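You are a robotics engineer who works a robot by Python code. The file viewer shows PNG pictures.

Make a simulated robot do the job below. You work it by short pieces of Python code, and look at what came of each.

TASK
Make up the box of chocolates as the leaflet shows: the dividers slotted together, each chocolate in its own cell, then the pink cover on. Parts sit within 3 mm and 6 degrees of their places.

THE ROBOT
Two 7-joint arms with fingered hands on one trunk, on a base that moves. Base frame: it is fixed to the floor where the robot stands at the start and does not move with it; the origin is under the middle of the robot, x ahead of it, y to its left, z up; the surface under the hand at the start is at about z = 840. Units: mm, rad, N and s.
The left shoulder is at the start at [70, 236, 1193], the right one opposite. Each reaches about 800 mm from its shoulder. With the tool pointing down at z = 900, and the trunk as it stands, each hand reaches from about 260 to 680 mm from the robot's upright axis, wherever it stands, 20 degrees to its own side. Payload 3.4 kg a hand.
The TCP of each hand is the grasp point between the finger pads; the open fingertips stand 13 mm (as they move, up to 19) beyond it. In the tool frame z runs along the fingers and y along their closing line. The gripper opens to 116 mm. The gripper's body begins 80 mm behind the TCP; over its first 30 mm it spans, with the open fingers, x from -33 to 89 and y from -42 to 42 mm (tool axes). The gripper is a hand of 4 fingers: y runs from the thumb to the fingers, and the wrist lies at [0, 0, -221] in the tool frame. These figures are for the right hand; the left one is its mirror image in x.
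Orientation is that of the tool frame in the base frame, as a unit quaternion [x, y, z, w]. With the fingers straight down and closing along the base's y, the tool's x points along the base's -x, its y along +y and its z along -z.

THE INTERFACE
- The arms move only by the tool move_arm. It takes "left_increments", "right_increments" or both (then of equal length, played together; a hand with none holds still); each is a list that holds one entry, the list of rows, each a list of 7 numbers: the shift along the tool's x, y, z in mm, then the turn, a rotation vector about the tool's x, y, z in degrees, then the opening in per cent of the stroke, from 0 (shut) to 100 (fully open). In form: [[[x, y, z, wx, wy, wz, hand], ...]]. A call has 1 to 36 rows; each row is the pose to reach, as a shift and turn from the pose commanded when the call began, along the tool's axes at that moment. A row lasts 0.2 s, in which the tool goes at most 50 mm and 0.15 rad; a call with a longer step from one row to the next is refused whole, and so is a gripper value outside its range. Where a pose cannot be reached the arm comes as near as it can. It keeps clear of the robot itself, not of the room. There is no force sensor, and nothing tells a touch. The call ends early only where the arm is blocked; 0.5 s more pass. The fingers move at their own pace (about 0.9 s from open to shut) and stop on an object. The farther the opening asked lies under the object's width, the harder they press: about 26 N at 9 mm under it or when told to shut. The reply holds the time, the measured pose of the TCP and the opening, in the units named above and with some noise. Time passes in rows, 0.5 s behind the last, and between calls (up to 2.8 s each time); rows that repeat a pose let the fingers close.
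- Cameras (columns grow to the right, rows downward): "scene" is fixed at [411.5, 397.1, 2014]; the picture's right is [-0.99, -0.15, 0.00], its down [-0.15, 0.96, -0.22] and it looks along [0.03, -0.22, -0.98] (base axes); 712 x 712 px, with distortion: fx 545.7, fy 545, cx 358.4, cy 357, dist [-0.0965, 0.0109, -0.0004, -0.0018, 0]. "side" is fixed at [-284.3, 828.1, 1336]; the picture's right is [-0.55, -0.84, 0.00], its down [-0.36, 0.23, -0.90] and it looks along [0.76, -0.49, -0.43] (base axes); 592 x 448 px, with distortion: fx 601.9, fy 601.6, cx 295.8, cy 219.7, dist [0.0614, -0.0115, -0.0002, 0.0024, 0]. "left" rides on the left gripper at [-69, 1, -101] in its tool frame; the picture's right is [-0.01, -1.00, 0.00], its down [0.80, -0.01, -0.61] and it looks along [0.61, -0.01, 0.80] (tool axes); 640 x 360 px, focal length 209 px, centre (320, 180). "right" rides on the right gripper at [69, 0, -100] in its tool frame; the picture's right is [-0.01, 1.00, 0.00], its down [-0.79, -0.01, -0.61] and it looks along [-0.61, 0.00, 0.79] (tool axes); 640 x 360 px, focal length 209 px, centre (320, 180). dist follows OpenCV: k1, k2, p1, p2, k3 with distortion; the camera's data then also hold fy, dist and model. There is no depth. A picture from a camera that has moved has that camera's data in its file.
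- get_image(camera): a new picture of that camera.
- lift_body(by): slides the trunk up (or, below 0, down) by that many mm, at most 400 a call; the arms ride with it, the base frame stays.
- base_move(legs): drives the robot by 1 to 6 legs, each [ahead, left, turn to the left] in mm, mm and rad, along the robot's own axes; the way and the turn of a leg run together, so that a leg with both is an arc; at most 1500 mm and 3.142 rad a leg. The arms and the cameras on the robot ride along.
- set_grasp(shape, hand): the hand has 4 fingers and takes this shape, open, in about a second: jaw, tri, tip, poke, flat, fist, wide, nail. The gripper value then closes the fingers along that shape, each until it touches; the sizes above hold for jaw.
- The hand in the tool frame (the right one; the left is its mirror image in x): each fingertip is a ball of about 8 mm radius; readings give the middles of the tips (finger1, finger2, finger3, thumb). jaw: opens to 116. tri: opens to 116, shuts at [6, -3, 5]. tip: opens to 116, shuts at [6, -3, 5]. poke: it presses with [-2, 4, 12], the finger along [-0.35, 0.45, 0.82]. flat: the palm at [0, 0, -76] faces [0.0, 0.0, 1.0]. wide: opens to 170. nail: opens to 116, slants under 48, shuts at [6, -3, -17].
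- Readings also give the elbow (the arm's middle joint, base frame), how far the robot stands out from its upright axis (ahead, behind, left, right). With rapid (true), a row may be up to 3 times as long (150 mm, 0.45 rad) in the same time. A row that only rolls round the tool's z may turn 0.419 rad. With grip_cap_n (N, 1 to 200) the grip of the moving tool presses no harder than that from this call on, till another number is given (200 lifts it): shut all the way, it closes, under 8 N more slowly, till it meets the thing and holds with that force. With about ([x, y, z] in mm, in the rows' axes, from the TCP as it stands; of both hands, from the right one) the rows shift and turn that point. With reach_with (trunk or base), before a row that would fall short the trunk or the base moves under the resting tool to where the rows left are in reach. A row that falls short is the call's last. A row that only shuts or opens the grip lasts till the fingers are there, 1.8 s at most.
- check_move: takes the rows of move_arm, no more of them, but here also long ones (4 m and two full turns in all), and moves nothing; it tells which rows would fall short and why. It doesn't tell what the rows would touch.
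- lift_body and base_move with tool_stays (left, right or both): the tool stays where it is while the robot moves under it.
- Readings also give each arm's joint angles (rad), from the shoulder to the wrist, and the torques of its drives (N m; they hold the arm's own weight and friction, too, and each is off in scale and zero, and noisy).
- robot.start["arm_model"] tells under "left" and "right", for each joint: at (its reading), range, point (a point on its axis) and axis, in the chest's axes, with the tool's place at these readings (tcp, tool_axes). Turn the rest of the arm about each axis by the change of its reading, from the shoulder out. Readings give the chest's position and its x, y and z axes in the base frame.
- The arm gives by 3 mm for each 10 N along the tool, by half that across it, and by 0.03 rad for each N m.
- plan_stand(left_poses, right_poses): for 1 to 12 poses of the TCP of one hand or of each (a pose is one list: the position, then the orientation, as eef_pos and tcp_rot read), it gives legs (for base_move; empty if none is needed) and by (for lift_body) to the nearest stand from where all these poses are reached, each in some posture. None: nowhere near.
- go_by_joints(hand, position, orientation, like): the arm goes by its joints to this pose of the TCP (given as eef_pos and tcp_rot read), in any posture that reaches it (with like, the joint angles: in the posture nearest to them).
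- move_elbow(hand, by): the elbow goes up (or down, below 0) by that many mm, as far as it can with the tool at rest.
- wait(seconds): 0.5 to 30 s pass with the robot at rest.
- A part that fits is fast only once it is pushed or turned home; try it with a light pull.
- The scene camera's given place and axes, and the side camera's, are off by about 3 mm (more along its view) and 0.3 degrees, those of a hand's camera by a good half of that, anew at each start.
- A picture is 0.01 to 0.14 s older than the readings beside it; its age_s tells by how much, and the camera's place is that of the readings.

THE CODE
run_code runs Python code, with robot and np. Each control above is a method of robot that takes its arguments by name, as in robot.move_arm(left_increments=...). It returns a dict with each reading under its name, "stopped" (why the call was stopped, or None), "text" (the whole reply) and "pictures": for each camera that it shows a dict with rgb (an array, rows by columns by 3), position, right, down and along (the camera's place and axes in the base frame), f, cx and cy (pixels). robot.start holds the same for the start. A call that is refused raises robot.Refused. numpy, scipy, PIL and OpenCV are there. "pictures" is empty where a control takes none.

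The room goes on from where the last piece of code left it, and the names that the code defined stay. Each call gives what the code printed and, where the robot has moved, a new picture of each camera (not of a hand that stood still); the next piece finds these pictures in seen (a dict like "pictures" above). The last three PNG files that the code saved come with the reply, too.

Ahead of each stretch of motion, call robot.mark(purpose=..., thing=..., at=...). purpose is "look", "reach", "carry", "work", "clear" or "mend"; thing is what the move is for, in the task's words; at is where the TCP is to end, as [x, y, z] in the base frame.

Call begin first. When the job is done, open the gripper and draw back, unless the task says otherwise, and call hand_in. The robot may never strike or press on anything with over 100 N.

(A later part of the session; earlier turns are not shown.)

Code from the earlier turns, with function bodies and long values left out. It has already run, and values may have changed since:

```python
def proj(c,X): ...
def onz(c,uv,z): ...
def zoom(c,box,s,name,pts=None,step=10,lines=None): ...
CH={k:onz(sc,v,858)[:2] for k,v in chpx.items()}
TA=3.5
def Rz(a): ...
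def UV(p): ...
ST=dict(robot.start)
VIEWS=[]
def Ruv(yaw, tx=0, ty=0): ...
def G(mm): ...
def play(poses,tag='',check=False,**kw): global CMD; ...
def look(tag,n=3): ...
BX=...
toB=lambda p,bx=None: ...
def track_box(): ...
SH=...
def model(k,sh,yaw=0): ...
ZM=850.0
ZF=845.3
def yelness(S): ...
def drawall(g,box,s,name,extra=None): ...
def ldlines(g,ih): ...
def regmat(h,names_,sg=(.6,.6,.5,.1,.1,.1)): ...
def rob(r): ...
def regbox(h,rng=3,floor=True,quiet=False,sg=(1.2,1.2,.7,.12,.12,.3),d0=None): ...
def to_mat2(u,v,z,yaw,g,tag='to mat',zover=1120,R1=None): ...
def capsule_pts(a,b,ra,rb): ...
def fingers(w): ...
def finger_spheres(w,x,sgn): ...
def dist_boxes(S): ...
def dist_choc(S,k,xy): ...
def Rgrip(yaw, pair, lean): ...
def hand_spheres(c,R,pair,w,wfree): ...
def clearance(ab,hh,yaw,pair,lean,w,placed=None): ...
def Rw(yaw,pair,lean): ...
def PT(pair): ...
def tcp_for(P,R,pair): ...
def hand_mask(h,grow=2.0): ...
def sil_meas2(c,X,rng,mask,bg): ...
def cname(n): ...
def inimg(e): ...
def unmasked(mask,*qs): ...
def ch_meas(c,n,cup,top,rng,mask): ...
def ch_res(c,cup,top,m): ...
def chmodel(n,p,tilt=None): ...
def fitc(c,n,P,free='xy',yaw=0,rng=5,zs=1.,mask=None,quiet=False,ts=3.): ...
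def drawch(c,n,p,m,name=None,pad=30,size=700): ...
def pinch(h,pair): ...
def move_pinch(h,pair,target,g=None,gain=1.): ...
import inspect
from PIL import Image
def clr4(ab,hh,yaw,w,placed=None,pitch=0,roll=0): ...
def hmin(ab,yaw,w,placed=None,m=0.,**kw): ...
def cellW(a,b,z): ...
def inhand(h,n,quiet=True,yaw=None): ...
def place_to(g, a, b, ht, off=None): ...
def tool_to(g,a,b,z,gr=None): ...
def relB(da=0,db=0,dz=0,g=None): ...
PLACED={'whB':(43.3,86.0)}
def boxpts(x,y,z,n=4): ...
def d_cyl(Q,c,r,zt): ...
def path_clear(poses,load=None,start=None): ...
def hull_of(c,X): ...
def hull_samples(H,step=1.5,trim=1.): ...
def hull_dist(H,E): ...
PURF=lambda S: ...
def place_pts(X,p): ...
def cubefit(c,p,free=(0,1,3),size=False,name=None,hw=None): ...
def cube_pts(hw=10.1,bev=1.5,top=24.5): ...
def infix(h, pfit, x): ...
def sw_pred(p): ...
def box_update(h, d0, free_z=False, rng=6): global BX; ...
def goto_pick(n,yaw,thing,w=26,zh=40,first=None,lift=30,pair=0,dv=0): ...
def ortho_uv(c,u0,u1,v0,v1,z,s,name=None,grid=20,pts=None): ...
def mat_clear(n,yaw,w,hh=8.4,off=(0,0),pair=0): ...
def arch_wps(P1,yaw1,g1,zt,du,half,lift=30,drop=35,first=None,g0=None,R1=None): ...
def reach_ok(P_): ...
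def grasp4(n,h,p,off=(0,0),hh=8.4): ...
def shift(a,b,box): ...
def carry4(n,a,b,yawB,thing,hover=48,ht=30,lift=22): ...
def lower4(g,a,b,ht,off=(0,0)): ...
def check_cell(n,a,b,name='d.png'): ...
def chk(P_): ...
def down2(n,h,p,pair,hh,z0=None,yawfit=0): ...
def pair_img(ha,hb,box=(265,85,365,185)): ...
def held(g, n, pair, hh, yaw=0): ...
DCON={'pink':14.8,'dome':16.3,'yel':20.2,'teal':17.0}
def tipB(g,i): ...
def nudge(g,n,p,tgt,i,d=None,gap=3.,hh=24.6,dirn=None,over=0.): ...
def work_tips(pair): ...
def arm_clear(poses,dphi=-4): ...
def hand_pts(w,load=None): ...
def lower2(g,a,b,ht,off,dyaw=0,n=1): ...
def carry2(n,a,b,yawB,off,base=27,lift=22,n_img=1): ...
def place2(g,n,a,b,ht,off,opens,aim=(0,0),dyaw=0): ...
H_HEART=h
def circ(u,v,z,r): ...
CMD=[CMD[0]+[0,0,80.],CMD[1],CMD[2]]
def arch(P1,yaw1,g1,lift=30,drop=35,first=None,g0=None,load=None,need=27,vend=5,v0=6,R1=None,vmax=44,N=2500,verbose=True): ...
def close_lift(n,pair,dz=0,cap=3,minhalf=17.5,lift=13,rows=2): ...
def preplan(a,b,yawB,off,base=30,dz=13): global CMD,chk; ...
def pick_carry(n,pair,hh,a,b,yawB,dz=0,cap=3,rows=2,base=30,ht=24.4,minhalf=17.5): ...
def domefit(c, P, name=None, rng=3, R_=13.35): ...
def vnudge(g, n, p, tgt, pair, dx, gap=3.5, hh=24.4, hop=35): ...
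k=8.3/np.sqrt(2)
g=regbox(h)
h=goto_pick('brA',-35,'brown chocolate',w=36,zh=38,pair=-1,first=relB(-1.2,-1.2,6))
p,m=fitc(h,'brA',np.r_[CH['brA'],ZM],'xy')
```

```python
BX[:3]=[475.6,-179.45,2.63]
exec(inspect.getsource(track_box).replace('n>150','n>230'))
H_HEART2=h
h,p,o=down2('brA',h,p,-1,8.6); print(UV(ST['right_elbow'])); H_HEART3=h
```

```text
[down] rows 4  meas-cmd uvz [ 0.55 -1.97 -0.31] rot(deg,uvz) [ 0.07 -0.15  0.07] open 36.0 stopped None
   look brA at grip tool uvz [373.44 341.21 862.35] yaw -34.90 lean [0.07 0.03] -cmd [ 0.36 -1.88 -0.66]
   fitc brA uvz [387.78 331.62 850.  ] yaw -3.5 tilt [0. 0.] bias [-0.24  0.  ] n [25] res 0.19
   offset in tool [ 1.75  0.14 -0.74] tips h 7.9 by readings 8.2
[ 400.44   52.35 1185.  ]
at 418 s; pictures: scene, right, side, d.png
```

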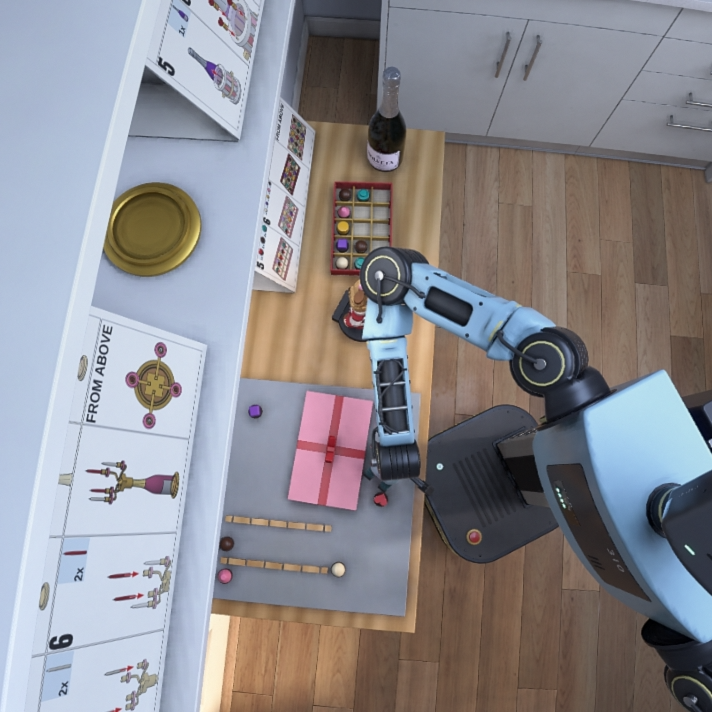

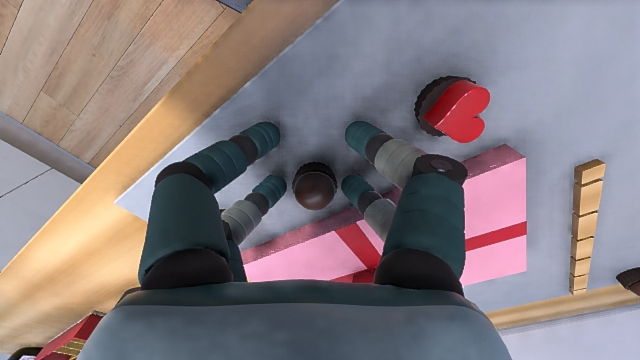

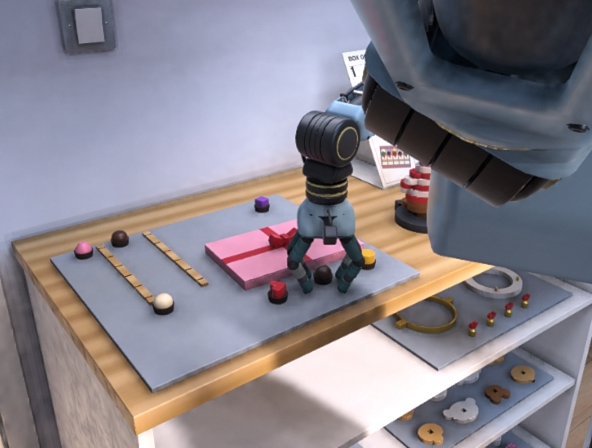

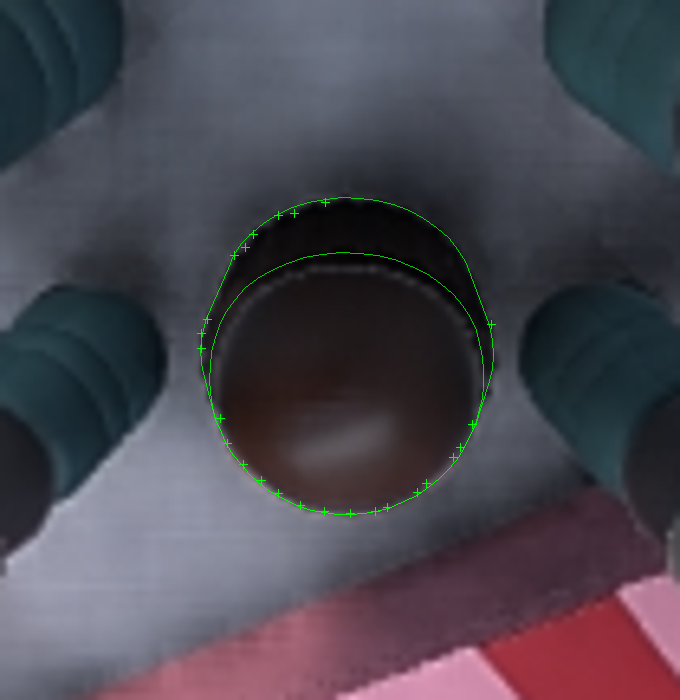

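```python
play([(CMD[0]+CMD[1]@[1.6,0,-.6],CMD[1],G(33))],'centre')
h=look('brA centred'); p2,m=fitc(h,'brA',np.r_[p[:2],ZM],'xy'); o=h['tool'][1].T@(np.r_[p2[:2],ZM+8.6]-pinch(h,-1)); print(o,pinch(h,-1)[2]-ZM)
assert abs(o[0])<.9
h,g,OFFc=pick_carry('brA',-1,8.6,0,-43,-45,dz=float(np.clip(-o[2],-1,1)))
o2=held(g,'brA',-1,8.6)
```

```text
[centre] rows 1  meas-cmd uvz [ 0.36 -2.69 -0.71] rot(deg,uvz) [ 0.07 -0.15  0.18] open 32.0 stopped None
   look brA centred tool uvz [372.23 341.49 862.64] yaw -34.83 lean [ 0.08 -0.  ] -cmd [ 0.47 -2.52 -0.98]
   fitc brA uvz [387.33 330.83 850.  ] yaw -3.5 tilt [0. 0.] bias [-0.33  0.  ] n [17] res 0.22
[ 0.53 -0.33 -0.44] 8.157894795332936
   arch L 804 rows 26 [array([ 577.,   91., 1046.]), array([ 584.,  -73., 1046.])] {'stack': 32, 'bottle': 80, 'shelf': 69, 'leaf': 90} arm 132
[close] rows 2  meas-cmd uvz [-0.05 -2.87 -1.46] rot(deg,uvz) [ 0.07 -0.15  0.07] open 6.3 stopped None
   423.9 [[19.0, 6.7, 4.0], [-19.0, 19.6, 4.8], [-18.2, -22.5, 4.6], [19.3, -5.2, 3.3]]
   look brA closed tool uvz [371.82 341.31 862.34] yaw -34.89 lean [ 0.08 -0.  ] -cmd [ 0.06 -2.7  -1.72]
[lift] rows 3  meas-cmd uvz [ 1.19 -0.64  0.14] rot(deg,uvz) [ 0.18 -0.18  0.07] open 6.3 stopped None
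   425.7 [[19.0, 6.7, 4.0], [-19.0, 19.6, 4.8], [-18.2, -22.5, 4.6], [19.3, -5.2, 3.3]]
   look brA lifted tool uvz [372.24 342.58 876.74] yaw -34.91 lean [0.13 0.09] -cmd [ 0.47 -1.43 -0.31]
   shift [0.17 0.18] 0.929
   held [-19.56  -0.84  13.1 ] n [15] in box [-64.27 513.66 863.66]
[to box] rows 26  meas-cmd uvz [-0.23 -2.18 -0.2 ] rot(deg,uvz) [0.19 0.17 0.08] open 6.2 stopped None
   433.5 [[19.0, 6.7, 4.0], [-19.0, 19.6, 4.8], [-18.2, -22.5, 4.6], [19.3, -5.2, 3.3]] swivel 39
   look brA over cell tool uvz [ 463.68 -210.44  887.78] yaw -42.32 lean [-0.18  0.14] -cmd [ 0.15 -2.04 -1.12]
   reg d [ 1.03  0.74 -1.01 -0.03  0.06 -0.5 ] n 117 73 sd [0.08 0.21 0.15] | tool in box [-12.27 -29.71 886.77] yaw -45.45 lean [-0.24  0.11]
   held [-20.34  -0.85  13.1 ] n [10] in box [  1.34 -44.78 873.59]
at 433 s; pictures: scene, right, side, d.png
```

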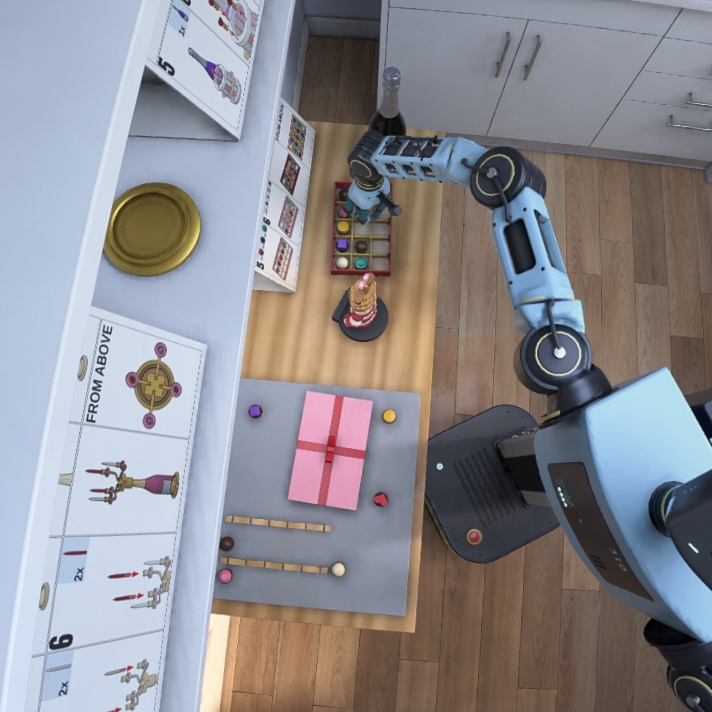

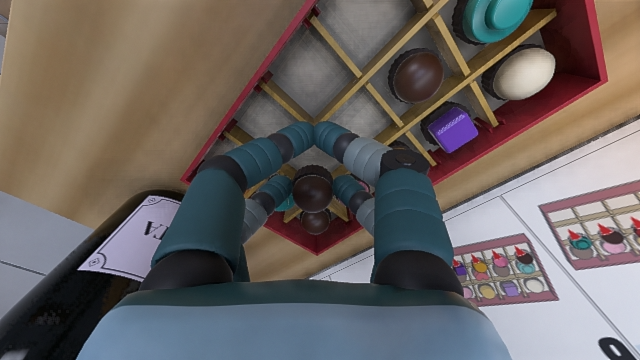

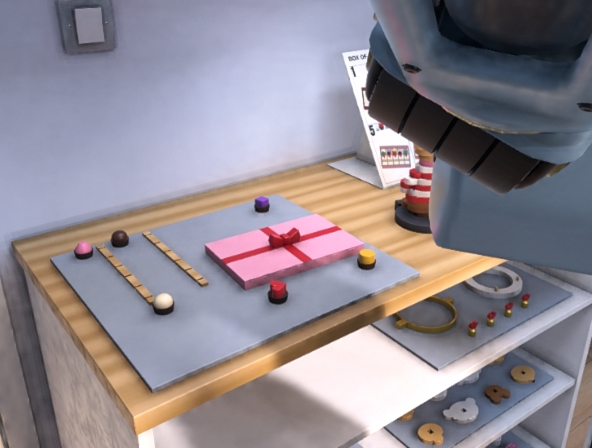

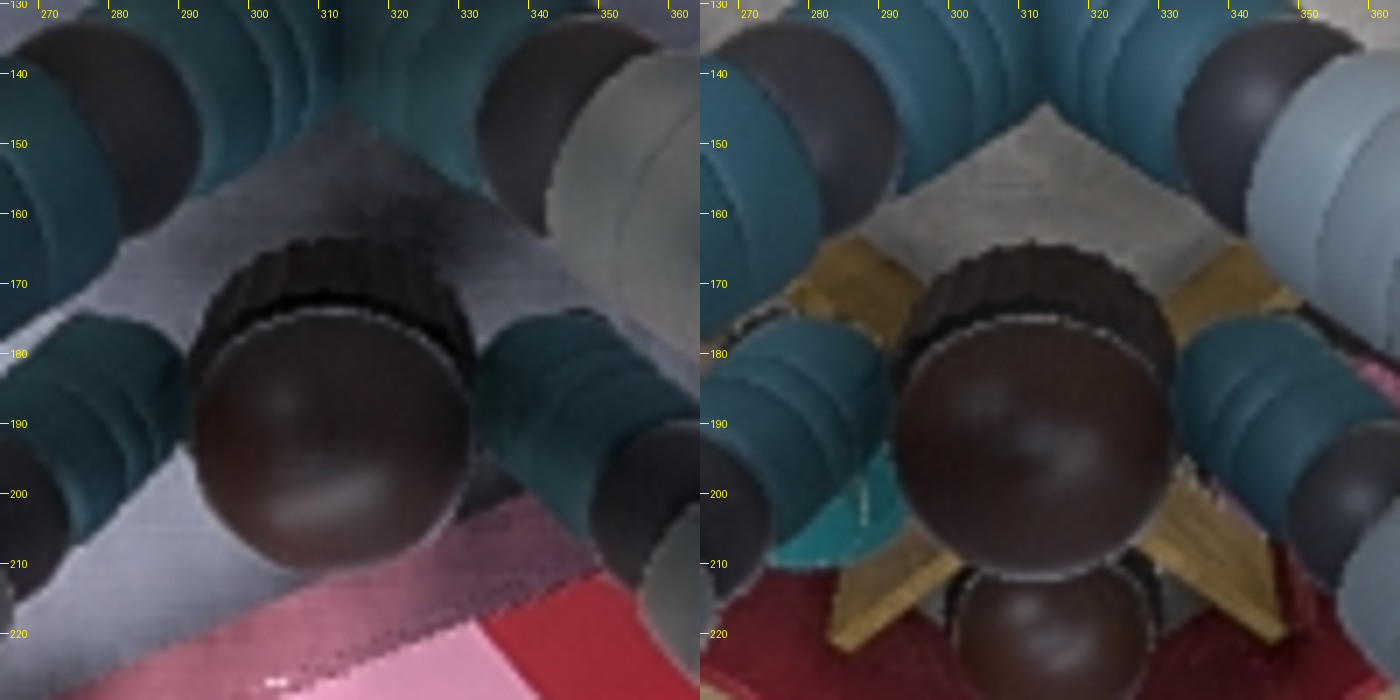

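```python
import inspect
ax=(Rz(-TA-BX[2])@g['tool'][1][:,0])[:2]; print(ax)
place2(g,'brA',0,-43,24.2,o2,(22,27,33),aim=tuple(-1.3*ax))
g,p=check_cell('brA',0,-43)
print(domefit(g,cellW(0,-43,ZF),'e.png'))
```

```text
[-0.7   0.71]
[down] rows 3  meas-cmd uvz [ 0.75 -2.94 -1.43] rot(deg,uvz) [0.19 0.17 0.08] open 6.2 stopped None
   look low tool uvz [ 463.29 -209.73  875.3 ] yaw -42.28 lean [-0.19  0.11] -cmd [ 0.22 -2.17 -1.13]
   reg d [ 0.12  0.75 -0.76  0.04  0.08 -0.47] n 122 76 sd [0.07 0.17 0.14] | tool in box [-13.54 -28.94 874.54] yaw -45.38 lean [-0.26  0.15]
   centre [  0.09 -43.98] base 16.0 tips h 24.4
[open] rows 3  meas-cmd uvz [ 0.66 -2.84  0.37] rot(deg,uvz) [0.19 0.17 0.08] open 33.3 stopped None
   436.1 [[18.5, 24.6, 4.1], [-18.6, 24.0, 3.6], [-18.5, -23.9, 3.6], [19.0, -23.5, 4.6]]
   look brA released tool uvz [ 463.66 -210.36  876.3 ] yaw -42.31 lean [-0.2   0.15] -cmd [ 0.59 -2.79 -0.13]
   reg d [ 0.57  1.12 -1.4   0.04  0.1  -0.36] n 108 59 sd [0.08 0.19 0.14] | tool in box [-12.73 -29.23 874.9 ] yaw -45.30 lean [-0.3  0.2]
   fitc: too few edges [3]
   domefit [  1.58 -41.02] n 35
[ 491.62 -190.69  845.3     0.      0.      0.      0.      0.  ]
at 436 s; pictures: scene, right, side, d.png, e.png
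```

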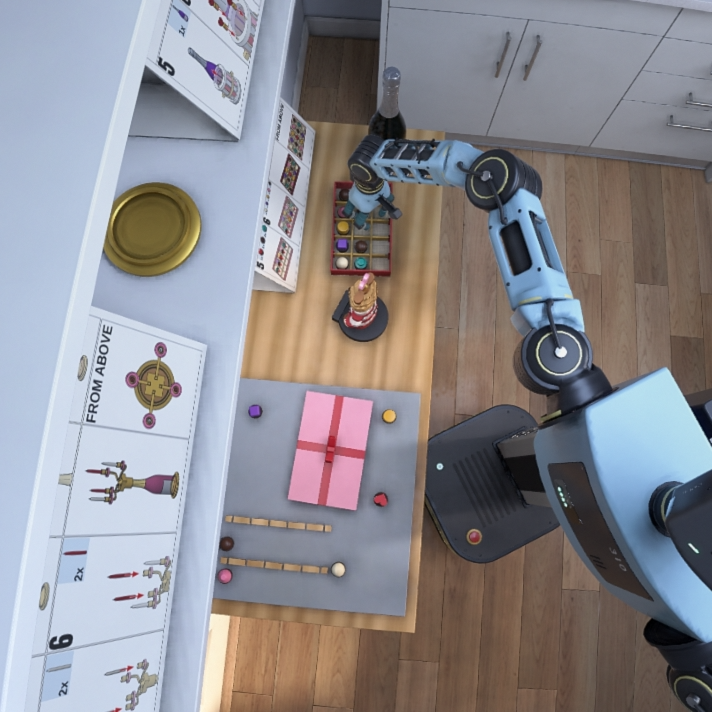

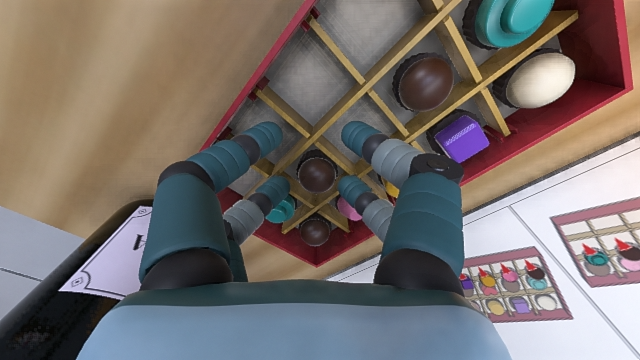

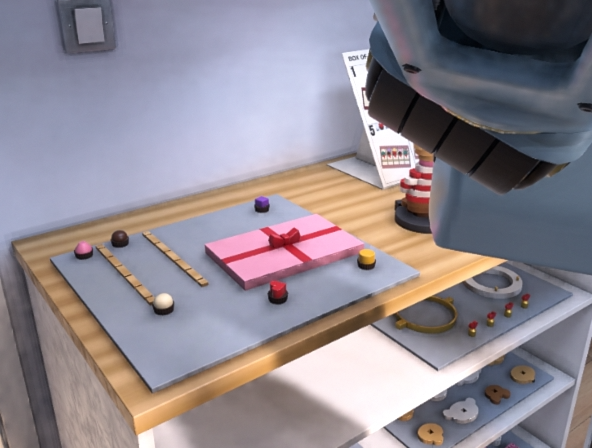

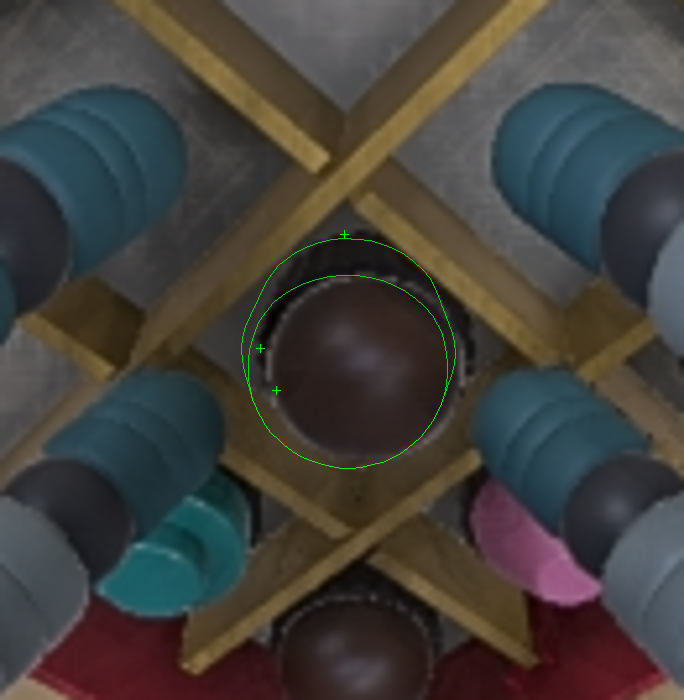

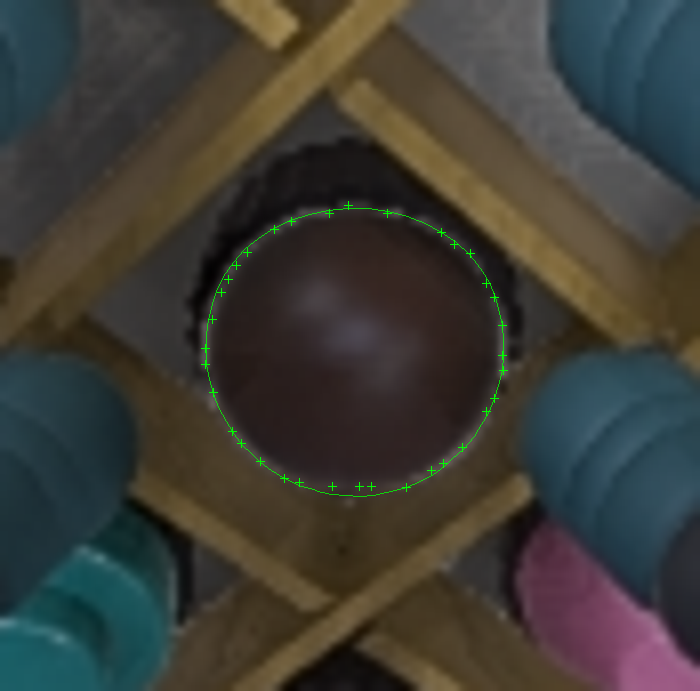

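```python
p=domefit(g,cellW(0,-43,ZF),'e.png')
for i in range(4): print(i,tipB(g,i).round(1))
print(DCON); print(PLACED)
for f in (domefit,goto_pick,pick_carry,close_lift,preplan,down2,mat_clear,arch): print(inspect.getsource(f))
```

```text
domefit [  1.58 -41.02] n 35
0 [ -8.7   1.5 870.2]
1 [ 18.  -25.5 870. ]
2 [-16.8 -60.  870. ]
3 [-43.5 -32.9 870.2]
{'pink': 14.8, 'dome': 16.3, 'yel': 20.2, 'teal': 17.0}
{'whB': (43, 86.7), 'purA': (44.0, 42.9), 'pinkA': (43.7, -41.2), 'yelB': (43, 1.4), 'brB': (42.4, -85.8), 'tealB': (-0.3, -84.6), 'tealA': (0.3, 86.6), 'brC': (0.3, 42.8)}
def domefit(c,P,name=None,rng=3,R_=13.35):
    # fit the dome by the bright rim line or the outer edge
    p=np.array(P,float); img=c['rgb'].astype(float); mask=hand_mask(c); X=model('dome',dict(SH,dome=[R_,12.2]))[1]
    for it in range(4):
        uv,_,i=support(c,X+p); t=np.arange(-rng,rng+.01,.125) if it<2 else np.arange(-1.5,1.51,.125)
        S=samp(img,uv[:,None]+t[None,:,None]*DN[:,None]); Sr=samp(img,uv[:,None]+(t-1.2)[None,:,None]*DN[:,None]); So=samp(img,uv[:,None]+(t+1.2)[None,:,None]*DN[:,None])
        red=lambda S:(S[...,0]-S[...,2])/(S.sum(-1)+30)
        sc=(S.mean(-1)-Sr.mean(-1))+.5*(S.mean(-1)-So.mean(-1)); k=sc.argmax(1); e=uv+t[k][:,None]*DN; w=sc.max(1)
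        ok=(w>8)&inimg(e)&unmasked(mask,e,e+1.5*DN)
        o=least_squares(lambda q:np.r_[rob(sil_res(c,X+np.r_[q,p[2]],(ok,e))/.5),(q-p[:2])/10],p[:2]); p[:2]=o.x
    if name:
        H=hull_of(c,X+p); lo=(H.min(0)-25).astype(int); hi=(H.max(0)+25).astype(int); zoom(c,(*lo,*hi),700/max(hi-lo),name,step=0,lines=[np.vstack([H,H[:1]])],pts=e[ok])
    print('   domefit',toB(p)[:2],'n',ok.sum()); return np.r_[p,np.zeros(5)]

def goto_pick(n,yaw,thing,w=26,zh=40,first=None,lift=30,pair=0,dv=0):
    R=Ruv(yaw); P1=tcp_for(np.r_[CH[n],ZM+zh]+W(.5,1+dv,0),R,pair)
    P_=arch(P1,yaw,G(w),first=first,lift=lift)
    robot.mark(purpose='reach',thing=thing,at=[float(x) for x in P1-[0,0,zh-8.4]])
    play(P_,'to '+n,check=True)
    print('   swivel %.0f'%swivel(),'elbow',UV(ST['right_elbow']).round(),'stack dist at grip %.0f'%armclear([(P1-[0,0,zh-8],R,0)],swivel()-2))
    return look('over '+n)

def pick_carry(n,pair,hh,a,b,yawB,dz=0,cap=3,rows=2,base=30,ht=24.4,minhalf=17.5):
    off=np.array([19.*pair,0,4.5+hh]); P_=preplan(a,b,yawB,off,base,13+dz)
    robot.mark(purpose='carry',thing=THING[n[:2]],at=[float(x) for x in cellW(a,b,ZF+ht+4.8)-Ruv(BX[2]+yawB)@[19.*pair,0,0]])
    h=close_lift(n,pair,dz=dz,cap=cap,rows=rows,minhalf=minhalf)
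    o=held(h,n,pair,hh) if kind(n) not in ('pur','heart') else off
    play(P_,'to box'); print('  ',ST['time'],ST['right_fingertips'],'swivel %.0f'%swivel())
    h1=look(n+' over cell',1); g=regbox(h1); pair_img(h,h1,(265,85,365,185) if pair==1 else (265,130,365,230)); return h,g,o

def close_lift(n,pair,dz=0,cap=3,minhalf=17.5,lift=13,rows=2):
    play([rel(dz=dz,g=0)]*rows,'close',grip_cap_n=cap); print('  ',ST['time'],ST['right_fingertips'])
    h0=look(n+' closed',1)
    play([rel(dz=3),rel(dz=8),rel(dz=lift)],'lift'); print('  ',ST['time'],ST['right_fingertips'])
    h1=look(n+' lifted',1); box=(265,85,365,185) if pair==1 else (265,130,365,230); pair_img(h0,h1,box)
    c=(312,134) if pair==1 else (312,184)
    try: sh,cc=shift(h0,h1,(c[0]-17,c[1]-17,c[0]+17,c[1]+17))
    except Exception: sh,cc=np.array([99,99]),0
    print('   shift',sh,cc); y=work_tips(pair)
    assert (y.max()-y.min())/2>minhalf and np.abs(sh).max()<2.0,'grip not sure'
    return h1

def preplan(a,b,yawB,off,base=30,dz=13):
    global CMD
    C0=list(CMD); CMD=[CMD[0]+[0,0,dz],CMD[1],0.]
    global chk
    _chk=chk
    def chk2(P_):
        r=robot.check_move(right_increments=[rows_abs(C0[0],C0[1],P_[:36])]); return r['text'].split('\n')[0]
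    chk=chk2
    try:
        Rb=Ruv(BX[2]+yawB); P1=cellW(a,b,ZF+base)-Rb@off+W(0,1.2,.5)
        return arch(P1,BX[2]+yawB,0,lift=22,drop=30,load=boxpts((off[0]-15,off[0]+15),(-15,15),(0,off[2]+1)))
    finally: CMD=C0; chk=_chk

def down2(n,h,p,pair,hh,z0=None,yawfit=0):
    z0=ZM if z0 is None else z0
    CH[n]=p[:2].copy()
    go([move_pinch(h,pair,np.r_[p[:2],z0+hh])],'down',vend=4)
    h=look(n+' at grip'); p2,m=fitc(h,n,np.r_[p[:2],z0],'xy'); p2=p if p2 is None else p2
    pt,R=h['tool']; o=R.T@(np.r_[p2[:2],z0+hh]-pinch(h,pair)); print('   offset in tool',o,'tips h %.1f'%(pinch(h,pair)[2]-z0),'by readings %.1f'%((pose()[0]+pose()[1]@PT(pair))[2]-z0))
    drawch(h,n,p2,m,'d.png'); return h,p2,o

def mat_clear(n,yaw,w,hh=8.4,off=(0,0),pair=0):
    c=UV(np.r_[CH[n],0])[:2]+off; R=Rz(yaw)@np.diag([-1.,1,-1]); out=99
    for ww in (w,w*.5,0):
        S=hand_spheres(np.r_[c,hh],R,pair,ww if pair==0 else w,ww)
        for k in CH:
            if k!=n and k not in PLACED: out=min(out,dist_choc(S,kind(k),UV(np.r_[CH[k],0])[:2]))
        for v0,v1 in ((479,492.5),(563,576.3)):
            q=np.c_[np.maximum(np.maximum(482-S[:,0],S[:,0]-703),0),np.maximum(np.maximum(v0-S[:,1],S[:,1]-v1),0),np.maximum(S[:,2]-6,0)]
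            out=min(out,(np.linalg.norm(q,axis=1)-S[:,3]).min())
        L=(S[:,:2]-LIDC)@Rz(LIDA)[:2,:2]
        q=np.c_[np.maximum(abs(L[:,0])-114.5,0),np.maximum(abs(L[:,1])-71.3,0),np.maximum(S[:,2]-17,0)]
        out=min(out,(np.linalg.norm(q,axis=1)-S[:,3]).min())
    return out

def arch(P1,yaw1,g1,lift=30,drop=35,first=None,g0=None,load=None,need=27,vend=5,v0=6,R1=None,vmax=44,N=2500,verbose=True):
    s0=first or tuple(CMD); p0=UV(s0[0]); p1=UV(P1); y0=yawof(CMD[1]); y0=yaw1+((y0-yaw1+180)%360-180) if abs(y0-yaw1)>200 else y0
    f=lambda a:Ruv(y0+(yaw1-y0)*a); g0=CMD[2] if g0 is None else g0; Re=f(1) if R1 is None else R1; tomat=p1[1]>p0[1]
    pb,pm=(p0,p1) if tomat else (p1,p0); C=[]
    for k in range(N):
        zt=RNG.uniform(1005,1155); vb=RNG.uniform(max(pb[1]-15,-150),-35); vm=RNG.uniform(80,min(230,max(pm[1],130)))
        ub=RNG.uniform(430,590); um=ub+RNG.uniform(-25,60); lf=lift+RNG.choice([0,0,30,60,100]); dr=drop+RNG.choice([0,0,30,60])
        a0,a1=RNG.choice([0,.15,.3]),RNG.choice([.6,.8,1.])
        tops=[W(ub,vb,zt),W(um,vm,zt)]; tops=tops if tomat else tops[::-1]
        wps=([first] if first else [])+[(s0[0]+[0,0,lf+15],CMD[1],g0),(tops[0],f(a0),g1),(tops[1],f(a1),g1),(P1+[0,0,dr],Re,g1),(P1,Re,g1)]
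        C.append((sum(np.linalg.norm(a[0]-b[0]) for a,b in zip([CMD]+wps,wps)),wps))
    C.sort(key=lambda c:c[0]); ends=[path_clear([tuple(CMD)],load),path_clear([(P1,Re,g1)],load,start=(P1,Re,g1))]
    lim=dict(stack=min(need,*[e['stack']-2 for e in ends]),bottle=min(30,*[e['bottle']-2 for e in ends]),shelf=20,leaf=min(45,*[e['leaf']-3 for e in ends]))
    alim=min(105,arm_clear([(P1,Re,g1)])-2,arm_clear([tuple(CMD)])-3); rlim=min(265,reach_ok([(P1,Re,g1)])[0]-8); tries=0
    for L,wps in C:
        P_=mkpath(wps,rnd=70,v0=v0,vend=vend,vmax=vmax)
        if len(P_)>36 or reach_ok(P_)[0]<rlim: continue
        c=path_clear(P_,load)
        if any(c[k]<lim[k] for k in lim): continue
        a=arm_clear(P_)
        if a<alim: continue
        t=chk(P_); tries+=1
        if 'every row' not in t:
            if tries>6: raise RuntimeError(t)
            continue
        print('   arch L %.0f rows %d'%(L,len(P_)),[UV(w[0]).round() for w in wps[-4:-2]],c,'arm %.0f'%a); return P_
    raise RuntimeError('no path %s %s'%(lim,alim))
at 436 s; pictures: e.png
```

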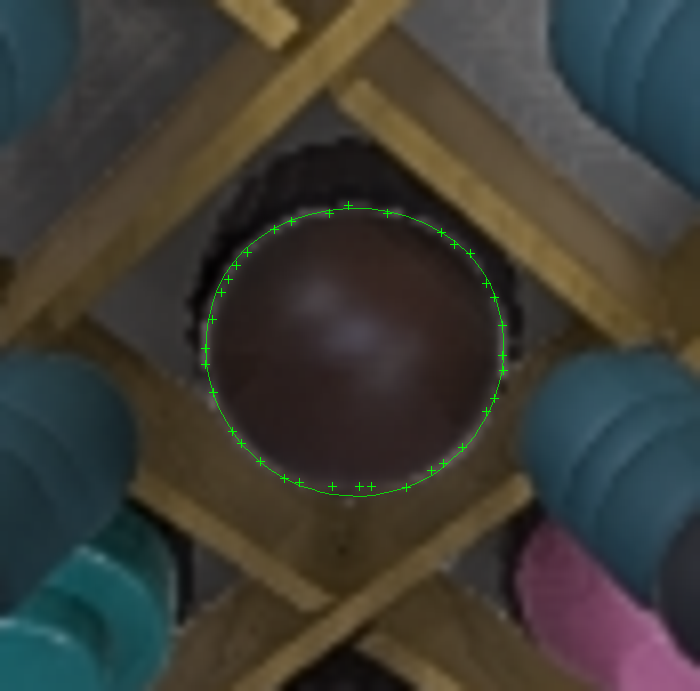

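```python
nudge(g,'brA',p,(0,-43),1,hh=24.4)
h=look('after nudge'); g=regbox(h); p=domefit(g,cellW(0,-43,ZF),'e.png')
for i in range(4): print(i,tipB(g,i).round(1))
```

```text
tip [ 18.  -25.5 870. ] moves [-4.4 -0.4] [-6.3 -2.8] [-7.9 -4.7] dz -0.3
[nudge] rows 4  meas-cmd uvz [-0.12 -1.42 -0.87] rot(deg,uvz) [0.19 0.17 0.08] open 33.4 stopped None
   look after nudge tool uvz [ 455.92 -214.7   875.68] yaw -42.25 lean [-0.21  0.17] -cmd [ 0.51 -2.03 -0.48]
   reg d [ 1.16  0.87 -1.01  0.04  0.04 -0.47] n 102 94 sd [0.1  0.24 0.18] | tool in box [-20.08 -33.49 874.67] yaw -45.35 lean [-0.24  0.21]
   domefit [  1.15 -42.07] n 28
0 [-16.   -2.7 870. ]
1 [ 10.7 -29.8 869.8]
2 [-24.2 -64.2 869.8]
3 [-50.9 -37.2 870. ]
at 437 s; pictures: scene, right, side, e.png
```

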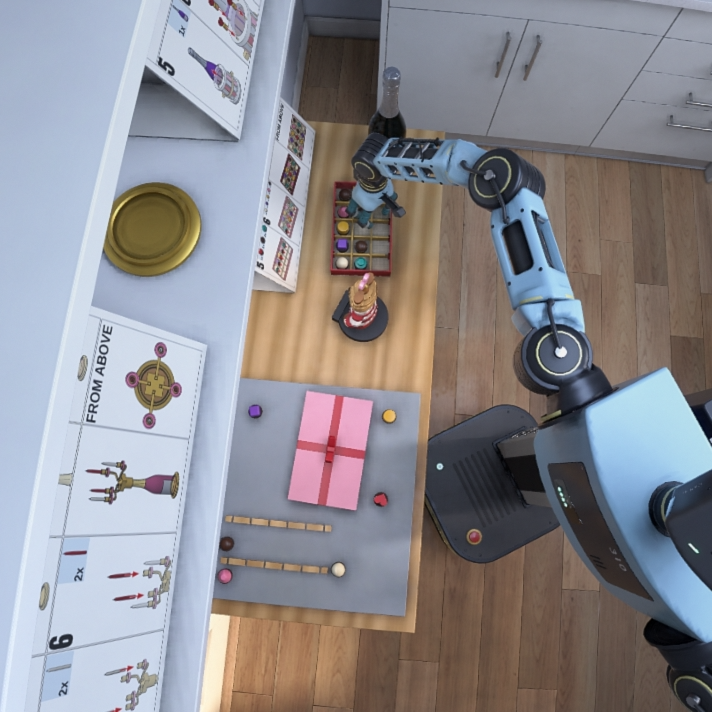

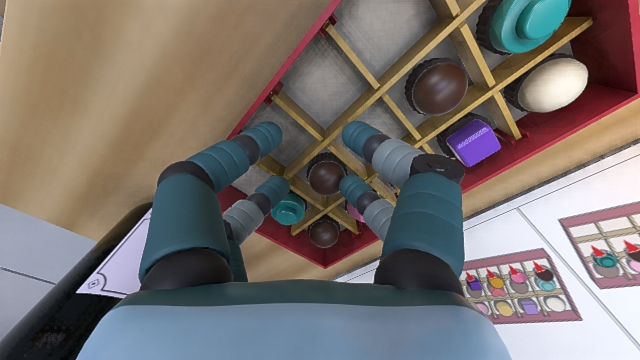

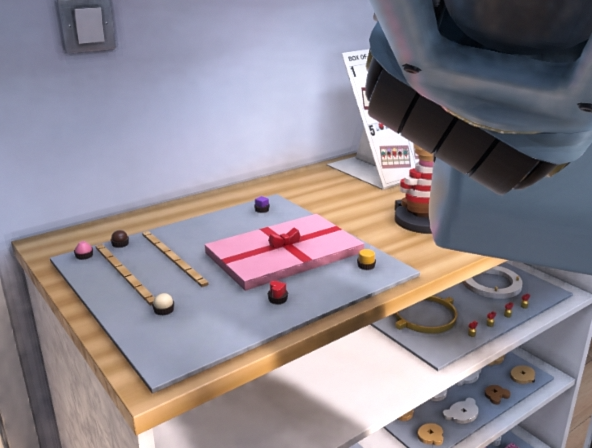

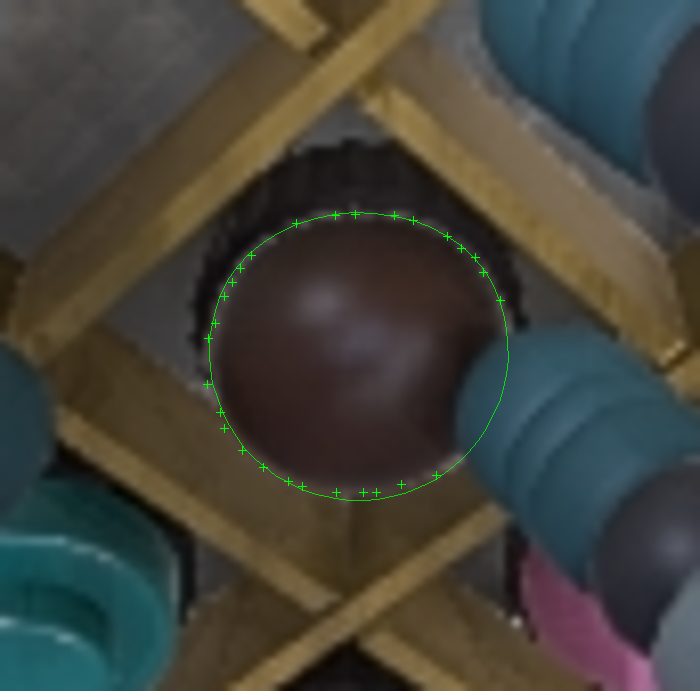

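```python
PLACED['brA']=(1.15,-42.1)
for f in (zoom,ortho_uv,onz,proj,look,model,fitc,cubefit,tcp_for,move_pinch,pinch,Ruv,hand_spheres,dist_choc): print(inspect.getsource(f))
print(SH); print(CH); print({k:UV(np.r_[v,0])[:2].round(1) for k,v in CH.items()})
for c in (H_HEART,H_HEART2,H_HEART3): print(UV(c['position']), proj(c,np.array([np.r_[CH['heart'],ZM+24.5]])))
```

```text
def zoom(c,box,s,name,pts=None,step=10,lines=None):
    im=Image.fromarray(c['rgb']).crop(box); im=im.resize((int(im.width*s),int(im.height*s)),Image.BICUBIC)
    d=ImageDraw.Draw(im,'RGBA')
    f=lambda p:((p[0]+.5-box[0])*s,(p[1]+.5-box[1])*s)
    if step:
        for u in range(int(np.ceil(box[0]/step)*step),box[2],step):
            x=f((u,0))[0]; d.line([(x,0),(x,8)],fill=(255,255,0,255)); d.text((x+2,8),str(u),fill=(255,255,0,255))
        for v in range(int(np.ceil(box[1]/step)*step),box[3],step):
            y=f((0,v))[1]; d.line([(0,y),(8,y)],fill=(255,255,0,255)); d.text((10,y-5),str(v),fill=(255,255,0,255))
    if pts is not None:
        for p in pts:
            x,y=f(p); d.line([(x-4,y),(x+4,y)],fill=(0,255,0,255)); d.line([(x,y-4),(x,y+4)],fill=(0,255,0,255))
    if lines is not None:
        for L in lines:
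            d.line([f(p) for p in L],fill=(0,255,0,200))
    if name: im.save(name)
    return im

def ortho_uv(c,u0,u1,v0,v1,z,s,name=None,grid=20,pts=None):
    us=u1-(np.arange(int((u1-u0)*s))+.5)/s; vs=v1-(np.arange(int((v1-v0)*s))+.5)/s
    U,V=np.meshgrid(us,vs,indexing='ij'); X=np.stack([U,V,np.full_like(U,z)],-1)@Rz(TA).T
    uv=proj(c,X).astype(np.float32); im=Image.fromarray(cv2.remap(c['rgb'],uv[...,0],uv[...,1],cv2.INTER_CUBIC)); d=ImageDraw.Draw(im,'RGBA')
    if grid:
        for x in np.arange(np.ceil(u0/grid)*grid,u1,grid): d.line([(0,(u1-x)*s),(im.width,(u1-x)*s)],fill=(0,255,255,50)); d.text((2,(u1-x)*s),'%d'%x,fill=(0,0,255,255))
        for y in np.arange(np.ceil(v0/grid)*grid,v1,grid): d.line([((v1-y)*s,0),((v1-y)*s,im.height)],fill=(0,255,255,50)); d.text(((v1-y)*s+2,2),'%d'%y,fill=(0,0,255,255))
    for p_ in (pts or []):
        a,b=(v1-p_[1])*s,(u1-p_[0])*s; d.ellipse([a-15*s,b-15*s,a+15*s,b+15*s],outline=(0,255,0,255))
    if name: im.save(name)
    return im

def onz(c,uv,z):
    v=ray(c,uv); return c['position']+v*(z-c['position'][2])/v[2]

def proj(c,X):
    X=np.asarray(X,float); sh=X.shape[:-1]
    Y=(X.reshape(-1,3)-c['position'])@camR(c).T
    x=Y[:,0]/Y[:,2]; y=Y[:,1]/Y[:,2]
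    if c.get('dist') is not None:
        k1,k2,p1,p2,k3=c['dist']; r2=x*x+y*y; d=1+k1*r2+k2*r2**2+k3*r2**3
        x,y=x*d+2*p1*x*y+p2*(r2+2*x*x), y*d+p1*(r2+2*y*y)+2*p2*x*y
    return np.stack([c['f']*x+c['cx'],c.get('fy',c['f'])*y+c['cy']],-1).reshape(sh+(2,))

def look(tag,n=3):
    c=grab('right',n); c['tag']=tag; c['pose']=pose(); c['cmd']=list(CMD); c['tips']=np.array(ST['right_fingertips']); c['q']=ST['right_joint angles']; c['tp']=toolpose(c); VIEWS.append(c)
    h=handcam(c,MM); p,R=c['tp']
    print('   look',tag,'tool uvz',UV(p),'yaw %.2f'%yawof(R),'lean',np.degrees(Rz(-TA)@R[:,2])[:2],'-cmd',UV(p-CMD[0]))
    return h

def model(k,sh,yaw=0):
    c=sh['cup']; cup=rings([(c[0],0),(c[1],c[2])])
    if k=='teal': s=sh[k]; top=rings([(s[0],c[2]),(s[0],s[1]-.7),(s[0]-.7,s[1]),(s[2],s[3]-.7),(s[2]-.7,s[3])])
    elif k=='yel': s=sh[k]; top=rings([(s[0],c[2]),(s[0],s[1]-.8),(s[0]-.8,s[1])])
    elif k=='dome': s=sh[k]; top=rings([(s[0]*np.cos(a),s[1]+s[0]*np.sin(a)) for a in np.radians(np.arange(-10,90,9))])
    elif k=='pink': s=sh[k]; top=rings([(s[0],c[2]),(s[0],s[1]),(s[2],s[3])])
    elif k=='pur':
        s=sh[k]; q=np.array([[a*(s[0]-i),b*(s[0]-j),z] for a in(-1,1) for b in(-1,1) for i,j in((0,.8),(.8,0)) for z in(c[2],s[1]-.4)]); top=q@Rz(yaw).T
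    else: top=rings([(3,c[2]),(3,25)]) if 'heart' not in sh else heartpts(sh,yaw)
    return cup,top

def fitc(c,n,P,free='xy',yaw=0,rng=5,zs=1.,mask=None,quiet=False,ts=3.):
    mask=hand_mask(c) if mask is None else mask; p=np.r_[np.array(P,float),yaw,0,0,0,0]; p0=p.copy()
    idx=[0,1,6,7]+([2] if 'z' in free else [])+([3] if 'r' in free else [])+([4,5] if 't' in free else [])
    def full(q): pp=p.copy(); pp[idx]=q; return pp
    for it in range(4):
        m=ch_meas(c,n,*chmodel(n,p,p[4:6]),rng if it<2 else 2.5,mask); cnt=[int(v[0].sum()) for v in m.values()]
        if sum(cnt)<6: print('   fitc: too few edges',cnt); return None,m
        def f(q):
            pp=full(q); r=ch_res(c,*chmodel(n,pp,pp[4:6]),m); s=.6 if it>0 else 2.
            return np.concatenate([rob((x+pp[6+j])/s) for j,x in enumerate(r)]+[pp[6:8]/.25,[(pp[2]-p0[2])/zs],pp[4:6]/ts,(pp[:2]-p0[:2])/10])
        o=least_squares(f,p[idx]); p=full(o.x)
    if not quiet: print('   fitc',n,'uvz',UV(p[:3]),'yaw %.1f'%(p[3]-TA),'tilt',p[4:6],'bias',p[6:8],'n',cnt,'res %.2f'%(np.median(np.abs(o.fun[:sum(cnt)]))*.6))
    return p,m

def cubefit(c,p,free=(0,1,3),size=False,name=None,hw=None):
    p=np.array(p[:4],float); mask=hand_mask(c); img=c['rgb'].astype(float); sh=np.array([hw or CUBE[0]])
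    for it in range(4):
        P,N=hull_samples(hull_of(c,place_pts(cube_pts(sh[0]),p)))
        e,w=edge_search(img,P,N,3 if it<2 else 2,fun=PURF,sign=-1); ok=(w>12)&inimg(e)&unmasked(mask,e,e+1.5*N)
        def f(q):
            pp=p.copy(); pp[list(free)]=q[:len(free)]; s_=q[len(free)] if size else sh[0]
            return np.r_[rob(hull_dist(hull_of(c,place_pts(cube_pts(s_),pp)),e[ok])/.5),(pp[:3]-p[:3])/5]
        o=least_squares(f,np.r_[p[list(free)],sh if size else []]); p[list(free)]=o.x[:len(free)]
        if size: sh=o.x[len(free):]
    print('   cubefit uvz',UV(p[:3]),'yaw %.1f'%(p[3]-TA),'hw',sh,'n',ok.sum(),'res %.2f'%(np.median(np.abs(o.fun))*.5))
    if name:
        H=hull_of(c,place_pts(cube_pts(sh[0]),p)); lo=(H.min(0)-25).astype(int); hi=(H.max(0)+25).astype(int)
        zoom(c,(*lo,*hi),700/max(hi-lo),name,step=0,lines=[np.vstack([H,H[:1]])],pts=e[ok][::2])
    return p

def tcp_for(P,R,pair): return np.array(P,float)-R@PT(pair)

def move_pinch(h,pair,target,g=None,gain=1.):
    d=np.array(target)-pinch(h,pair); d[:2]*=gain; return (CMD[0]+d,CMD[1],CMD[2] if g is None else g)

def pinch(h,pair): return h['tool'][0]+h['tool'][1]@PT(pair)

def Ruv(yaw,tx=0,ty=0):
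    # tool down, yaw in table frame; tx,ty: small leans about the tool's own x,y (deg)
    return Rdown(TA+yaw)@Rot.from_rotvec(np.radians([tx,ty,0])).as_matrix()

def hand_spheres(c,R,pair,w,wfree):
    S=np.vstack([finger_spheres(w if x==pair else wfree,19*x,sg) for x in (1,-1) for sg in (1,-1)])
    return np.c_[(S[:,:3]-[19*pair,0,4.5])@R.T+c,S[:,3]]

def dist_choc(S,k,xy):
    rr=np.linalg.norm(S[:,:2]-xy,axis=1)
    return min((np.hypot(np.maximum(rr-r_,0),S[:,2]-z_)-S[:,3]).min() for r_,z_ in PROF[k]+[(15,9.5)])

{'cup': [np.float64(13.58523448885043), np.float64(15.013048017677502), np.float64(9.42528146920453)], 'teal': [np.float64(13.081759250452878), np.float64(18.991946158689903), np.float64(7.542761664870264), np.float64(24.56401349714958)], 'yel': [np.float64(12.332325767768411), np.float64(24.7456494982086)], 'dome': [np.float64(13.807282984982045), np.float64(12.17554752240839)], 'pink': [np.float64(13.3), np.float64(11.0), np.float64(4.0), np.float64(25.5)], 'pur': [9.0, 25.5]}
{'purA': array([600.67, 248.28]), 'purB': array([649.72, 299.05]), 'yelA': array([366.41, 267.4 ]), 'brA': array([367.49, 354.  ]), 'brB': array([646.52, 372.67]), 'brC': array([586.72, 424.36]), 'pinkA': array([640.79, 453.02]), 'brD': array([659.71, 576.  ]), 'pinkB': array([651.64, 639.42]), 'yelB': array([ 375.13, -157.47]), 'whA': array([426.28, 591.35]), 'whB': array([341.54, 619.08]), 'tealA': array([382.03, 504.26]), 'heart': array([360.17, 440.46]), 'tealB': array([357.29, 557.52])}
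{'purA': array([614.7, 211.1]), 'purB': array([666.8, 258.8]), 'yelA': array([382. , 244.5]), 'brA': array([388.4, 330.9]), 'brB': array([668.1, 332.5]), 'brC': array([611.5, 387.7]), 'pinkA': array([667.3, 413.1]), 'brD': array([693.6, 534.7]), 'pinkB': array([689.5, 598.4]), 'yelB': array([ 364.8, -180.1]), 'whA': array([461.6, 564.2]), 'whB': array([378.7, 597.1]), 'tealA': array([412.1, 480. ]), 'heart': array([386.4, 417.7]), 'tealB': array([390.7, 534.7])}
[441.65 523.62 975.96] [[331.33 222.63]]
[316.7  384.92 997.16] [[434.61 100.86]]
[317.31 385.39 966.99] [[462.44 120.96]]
at 437 s; pictures: none, as the robot has not moved
```

```python
ims=[ortho_uv(c,360,412,392,444,ZM+24.5,10,grid=10) for c in (H_HEART,H_HEART2,H_HEART3)]
im=Image.new('RGB',(1560,520)); [im.paste(x,(520*i,0)) for i,x in enumerate(ims)]; im.save('a.png')
ims=[]
for c in (H_HEART,H_HEART2,H_HEART3):
    q=proj(c,np.r_[CH['heart'],ZM+15]).astype(int); ims.append(zoom(c,(q[0]-45,q[1]-45,q[0]+45,q[1]+45),520/90,None))
im=Image.new('RGB',(1560,520)); [im.paste(x,(520*i,0)) for i,x in enumerate(ims)]; im.save('b.png')
print(len(VIEWS),[ (i,v['tag']) for i,v in enumerate(VIEWS)][-60:])
```

```text
152 [(92, 'table'), (93, 'stood'), (94, 'stripped'), (95, 'stripped2'), (96, 'rail'), (97, 'over pinkA'), (98, 'pinkA at grip'), (99, 'pinkA closed'), (100, 'pinkA lifted'), (101, 'pinkA over cell'), (102, 'low'), (103, 'pinkA released'), (104, 'pinkA released'), (105, 'over yelB'), (106, 'yelB at grip'), (107, 'yelB closed'), (108, 'yelB lifted'), (109, 'yelB over cell'), (110, 'low'), (111, 'yelB released'), (112, 'over brB'), (113, 'brB at grip'), (114, 'brB closed'), (115, 'brB lifted'), (116, 'brB over cell'), (117, 'low'), (118, 'brB released'), (119, 'brB released'), (120, 'over tealB'), (121, 'tealB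 at grip'), (122, 'tealB closed'), (123, 'tealB lifted'), (124, 'tealB over cell'), (125, 'low'), (126, 'tealB released'), (127, 'over tealA'), (128, 'tealA at grip'), (129, 'tealA closed'), (130, 'tealA lifted'), (131, 'tealA over cell'), (132, 'low'), (133, 'tealA released'), (134, 'over brC'), (135, 'brC at grip'), (136, 'brC closed'), (137, 'brC lifted'), (138, 'brC over cell'), (139, 'brC again'), (140, 'brC released'), (141, 'brC nudged'), (142, 'brC nudged2'), (143, 'over brA'), (144, 'brA at grip'), (145, 'brA centred'), (146, 'brA closed'), (147, 'brA lifted'), (148, 'brA over cell'), (149, 'low'), (150, 'brA released'), (151, 'after nudge')]
at 437 s; pictures: a.png, b.png
```

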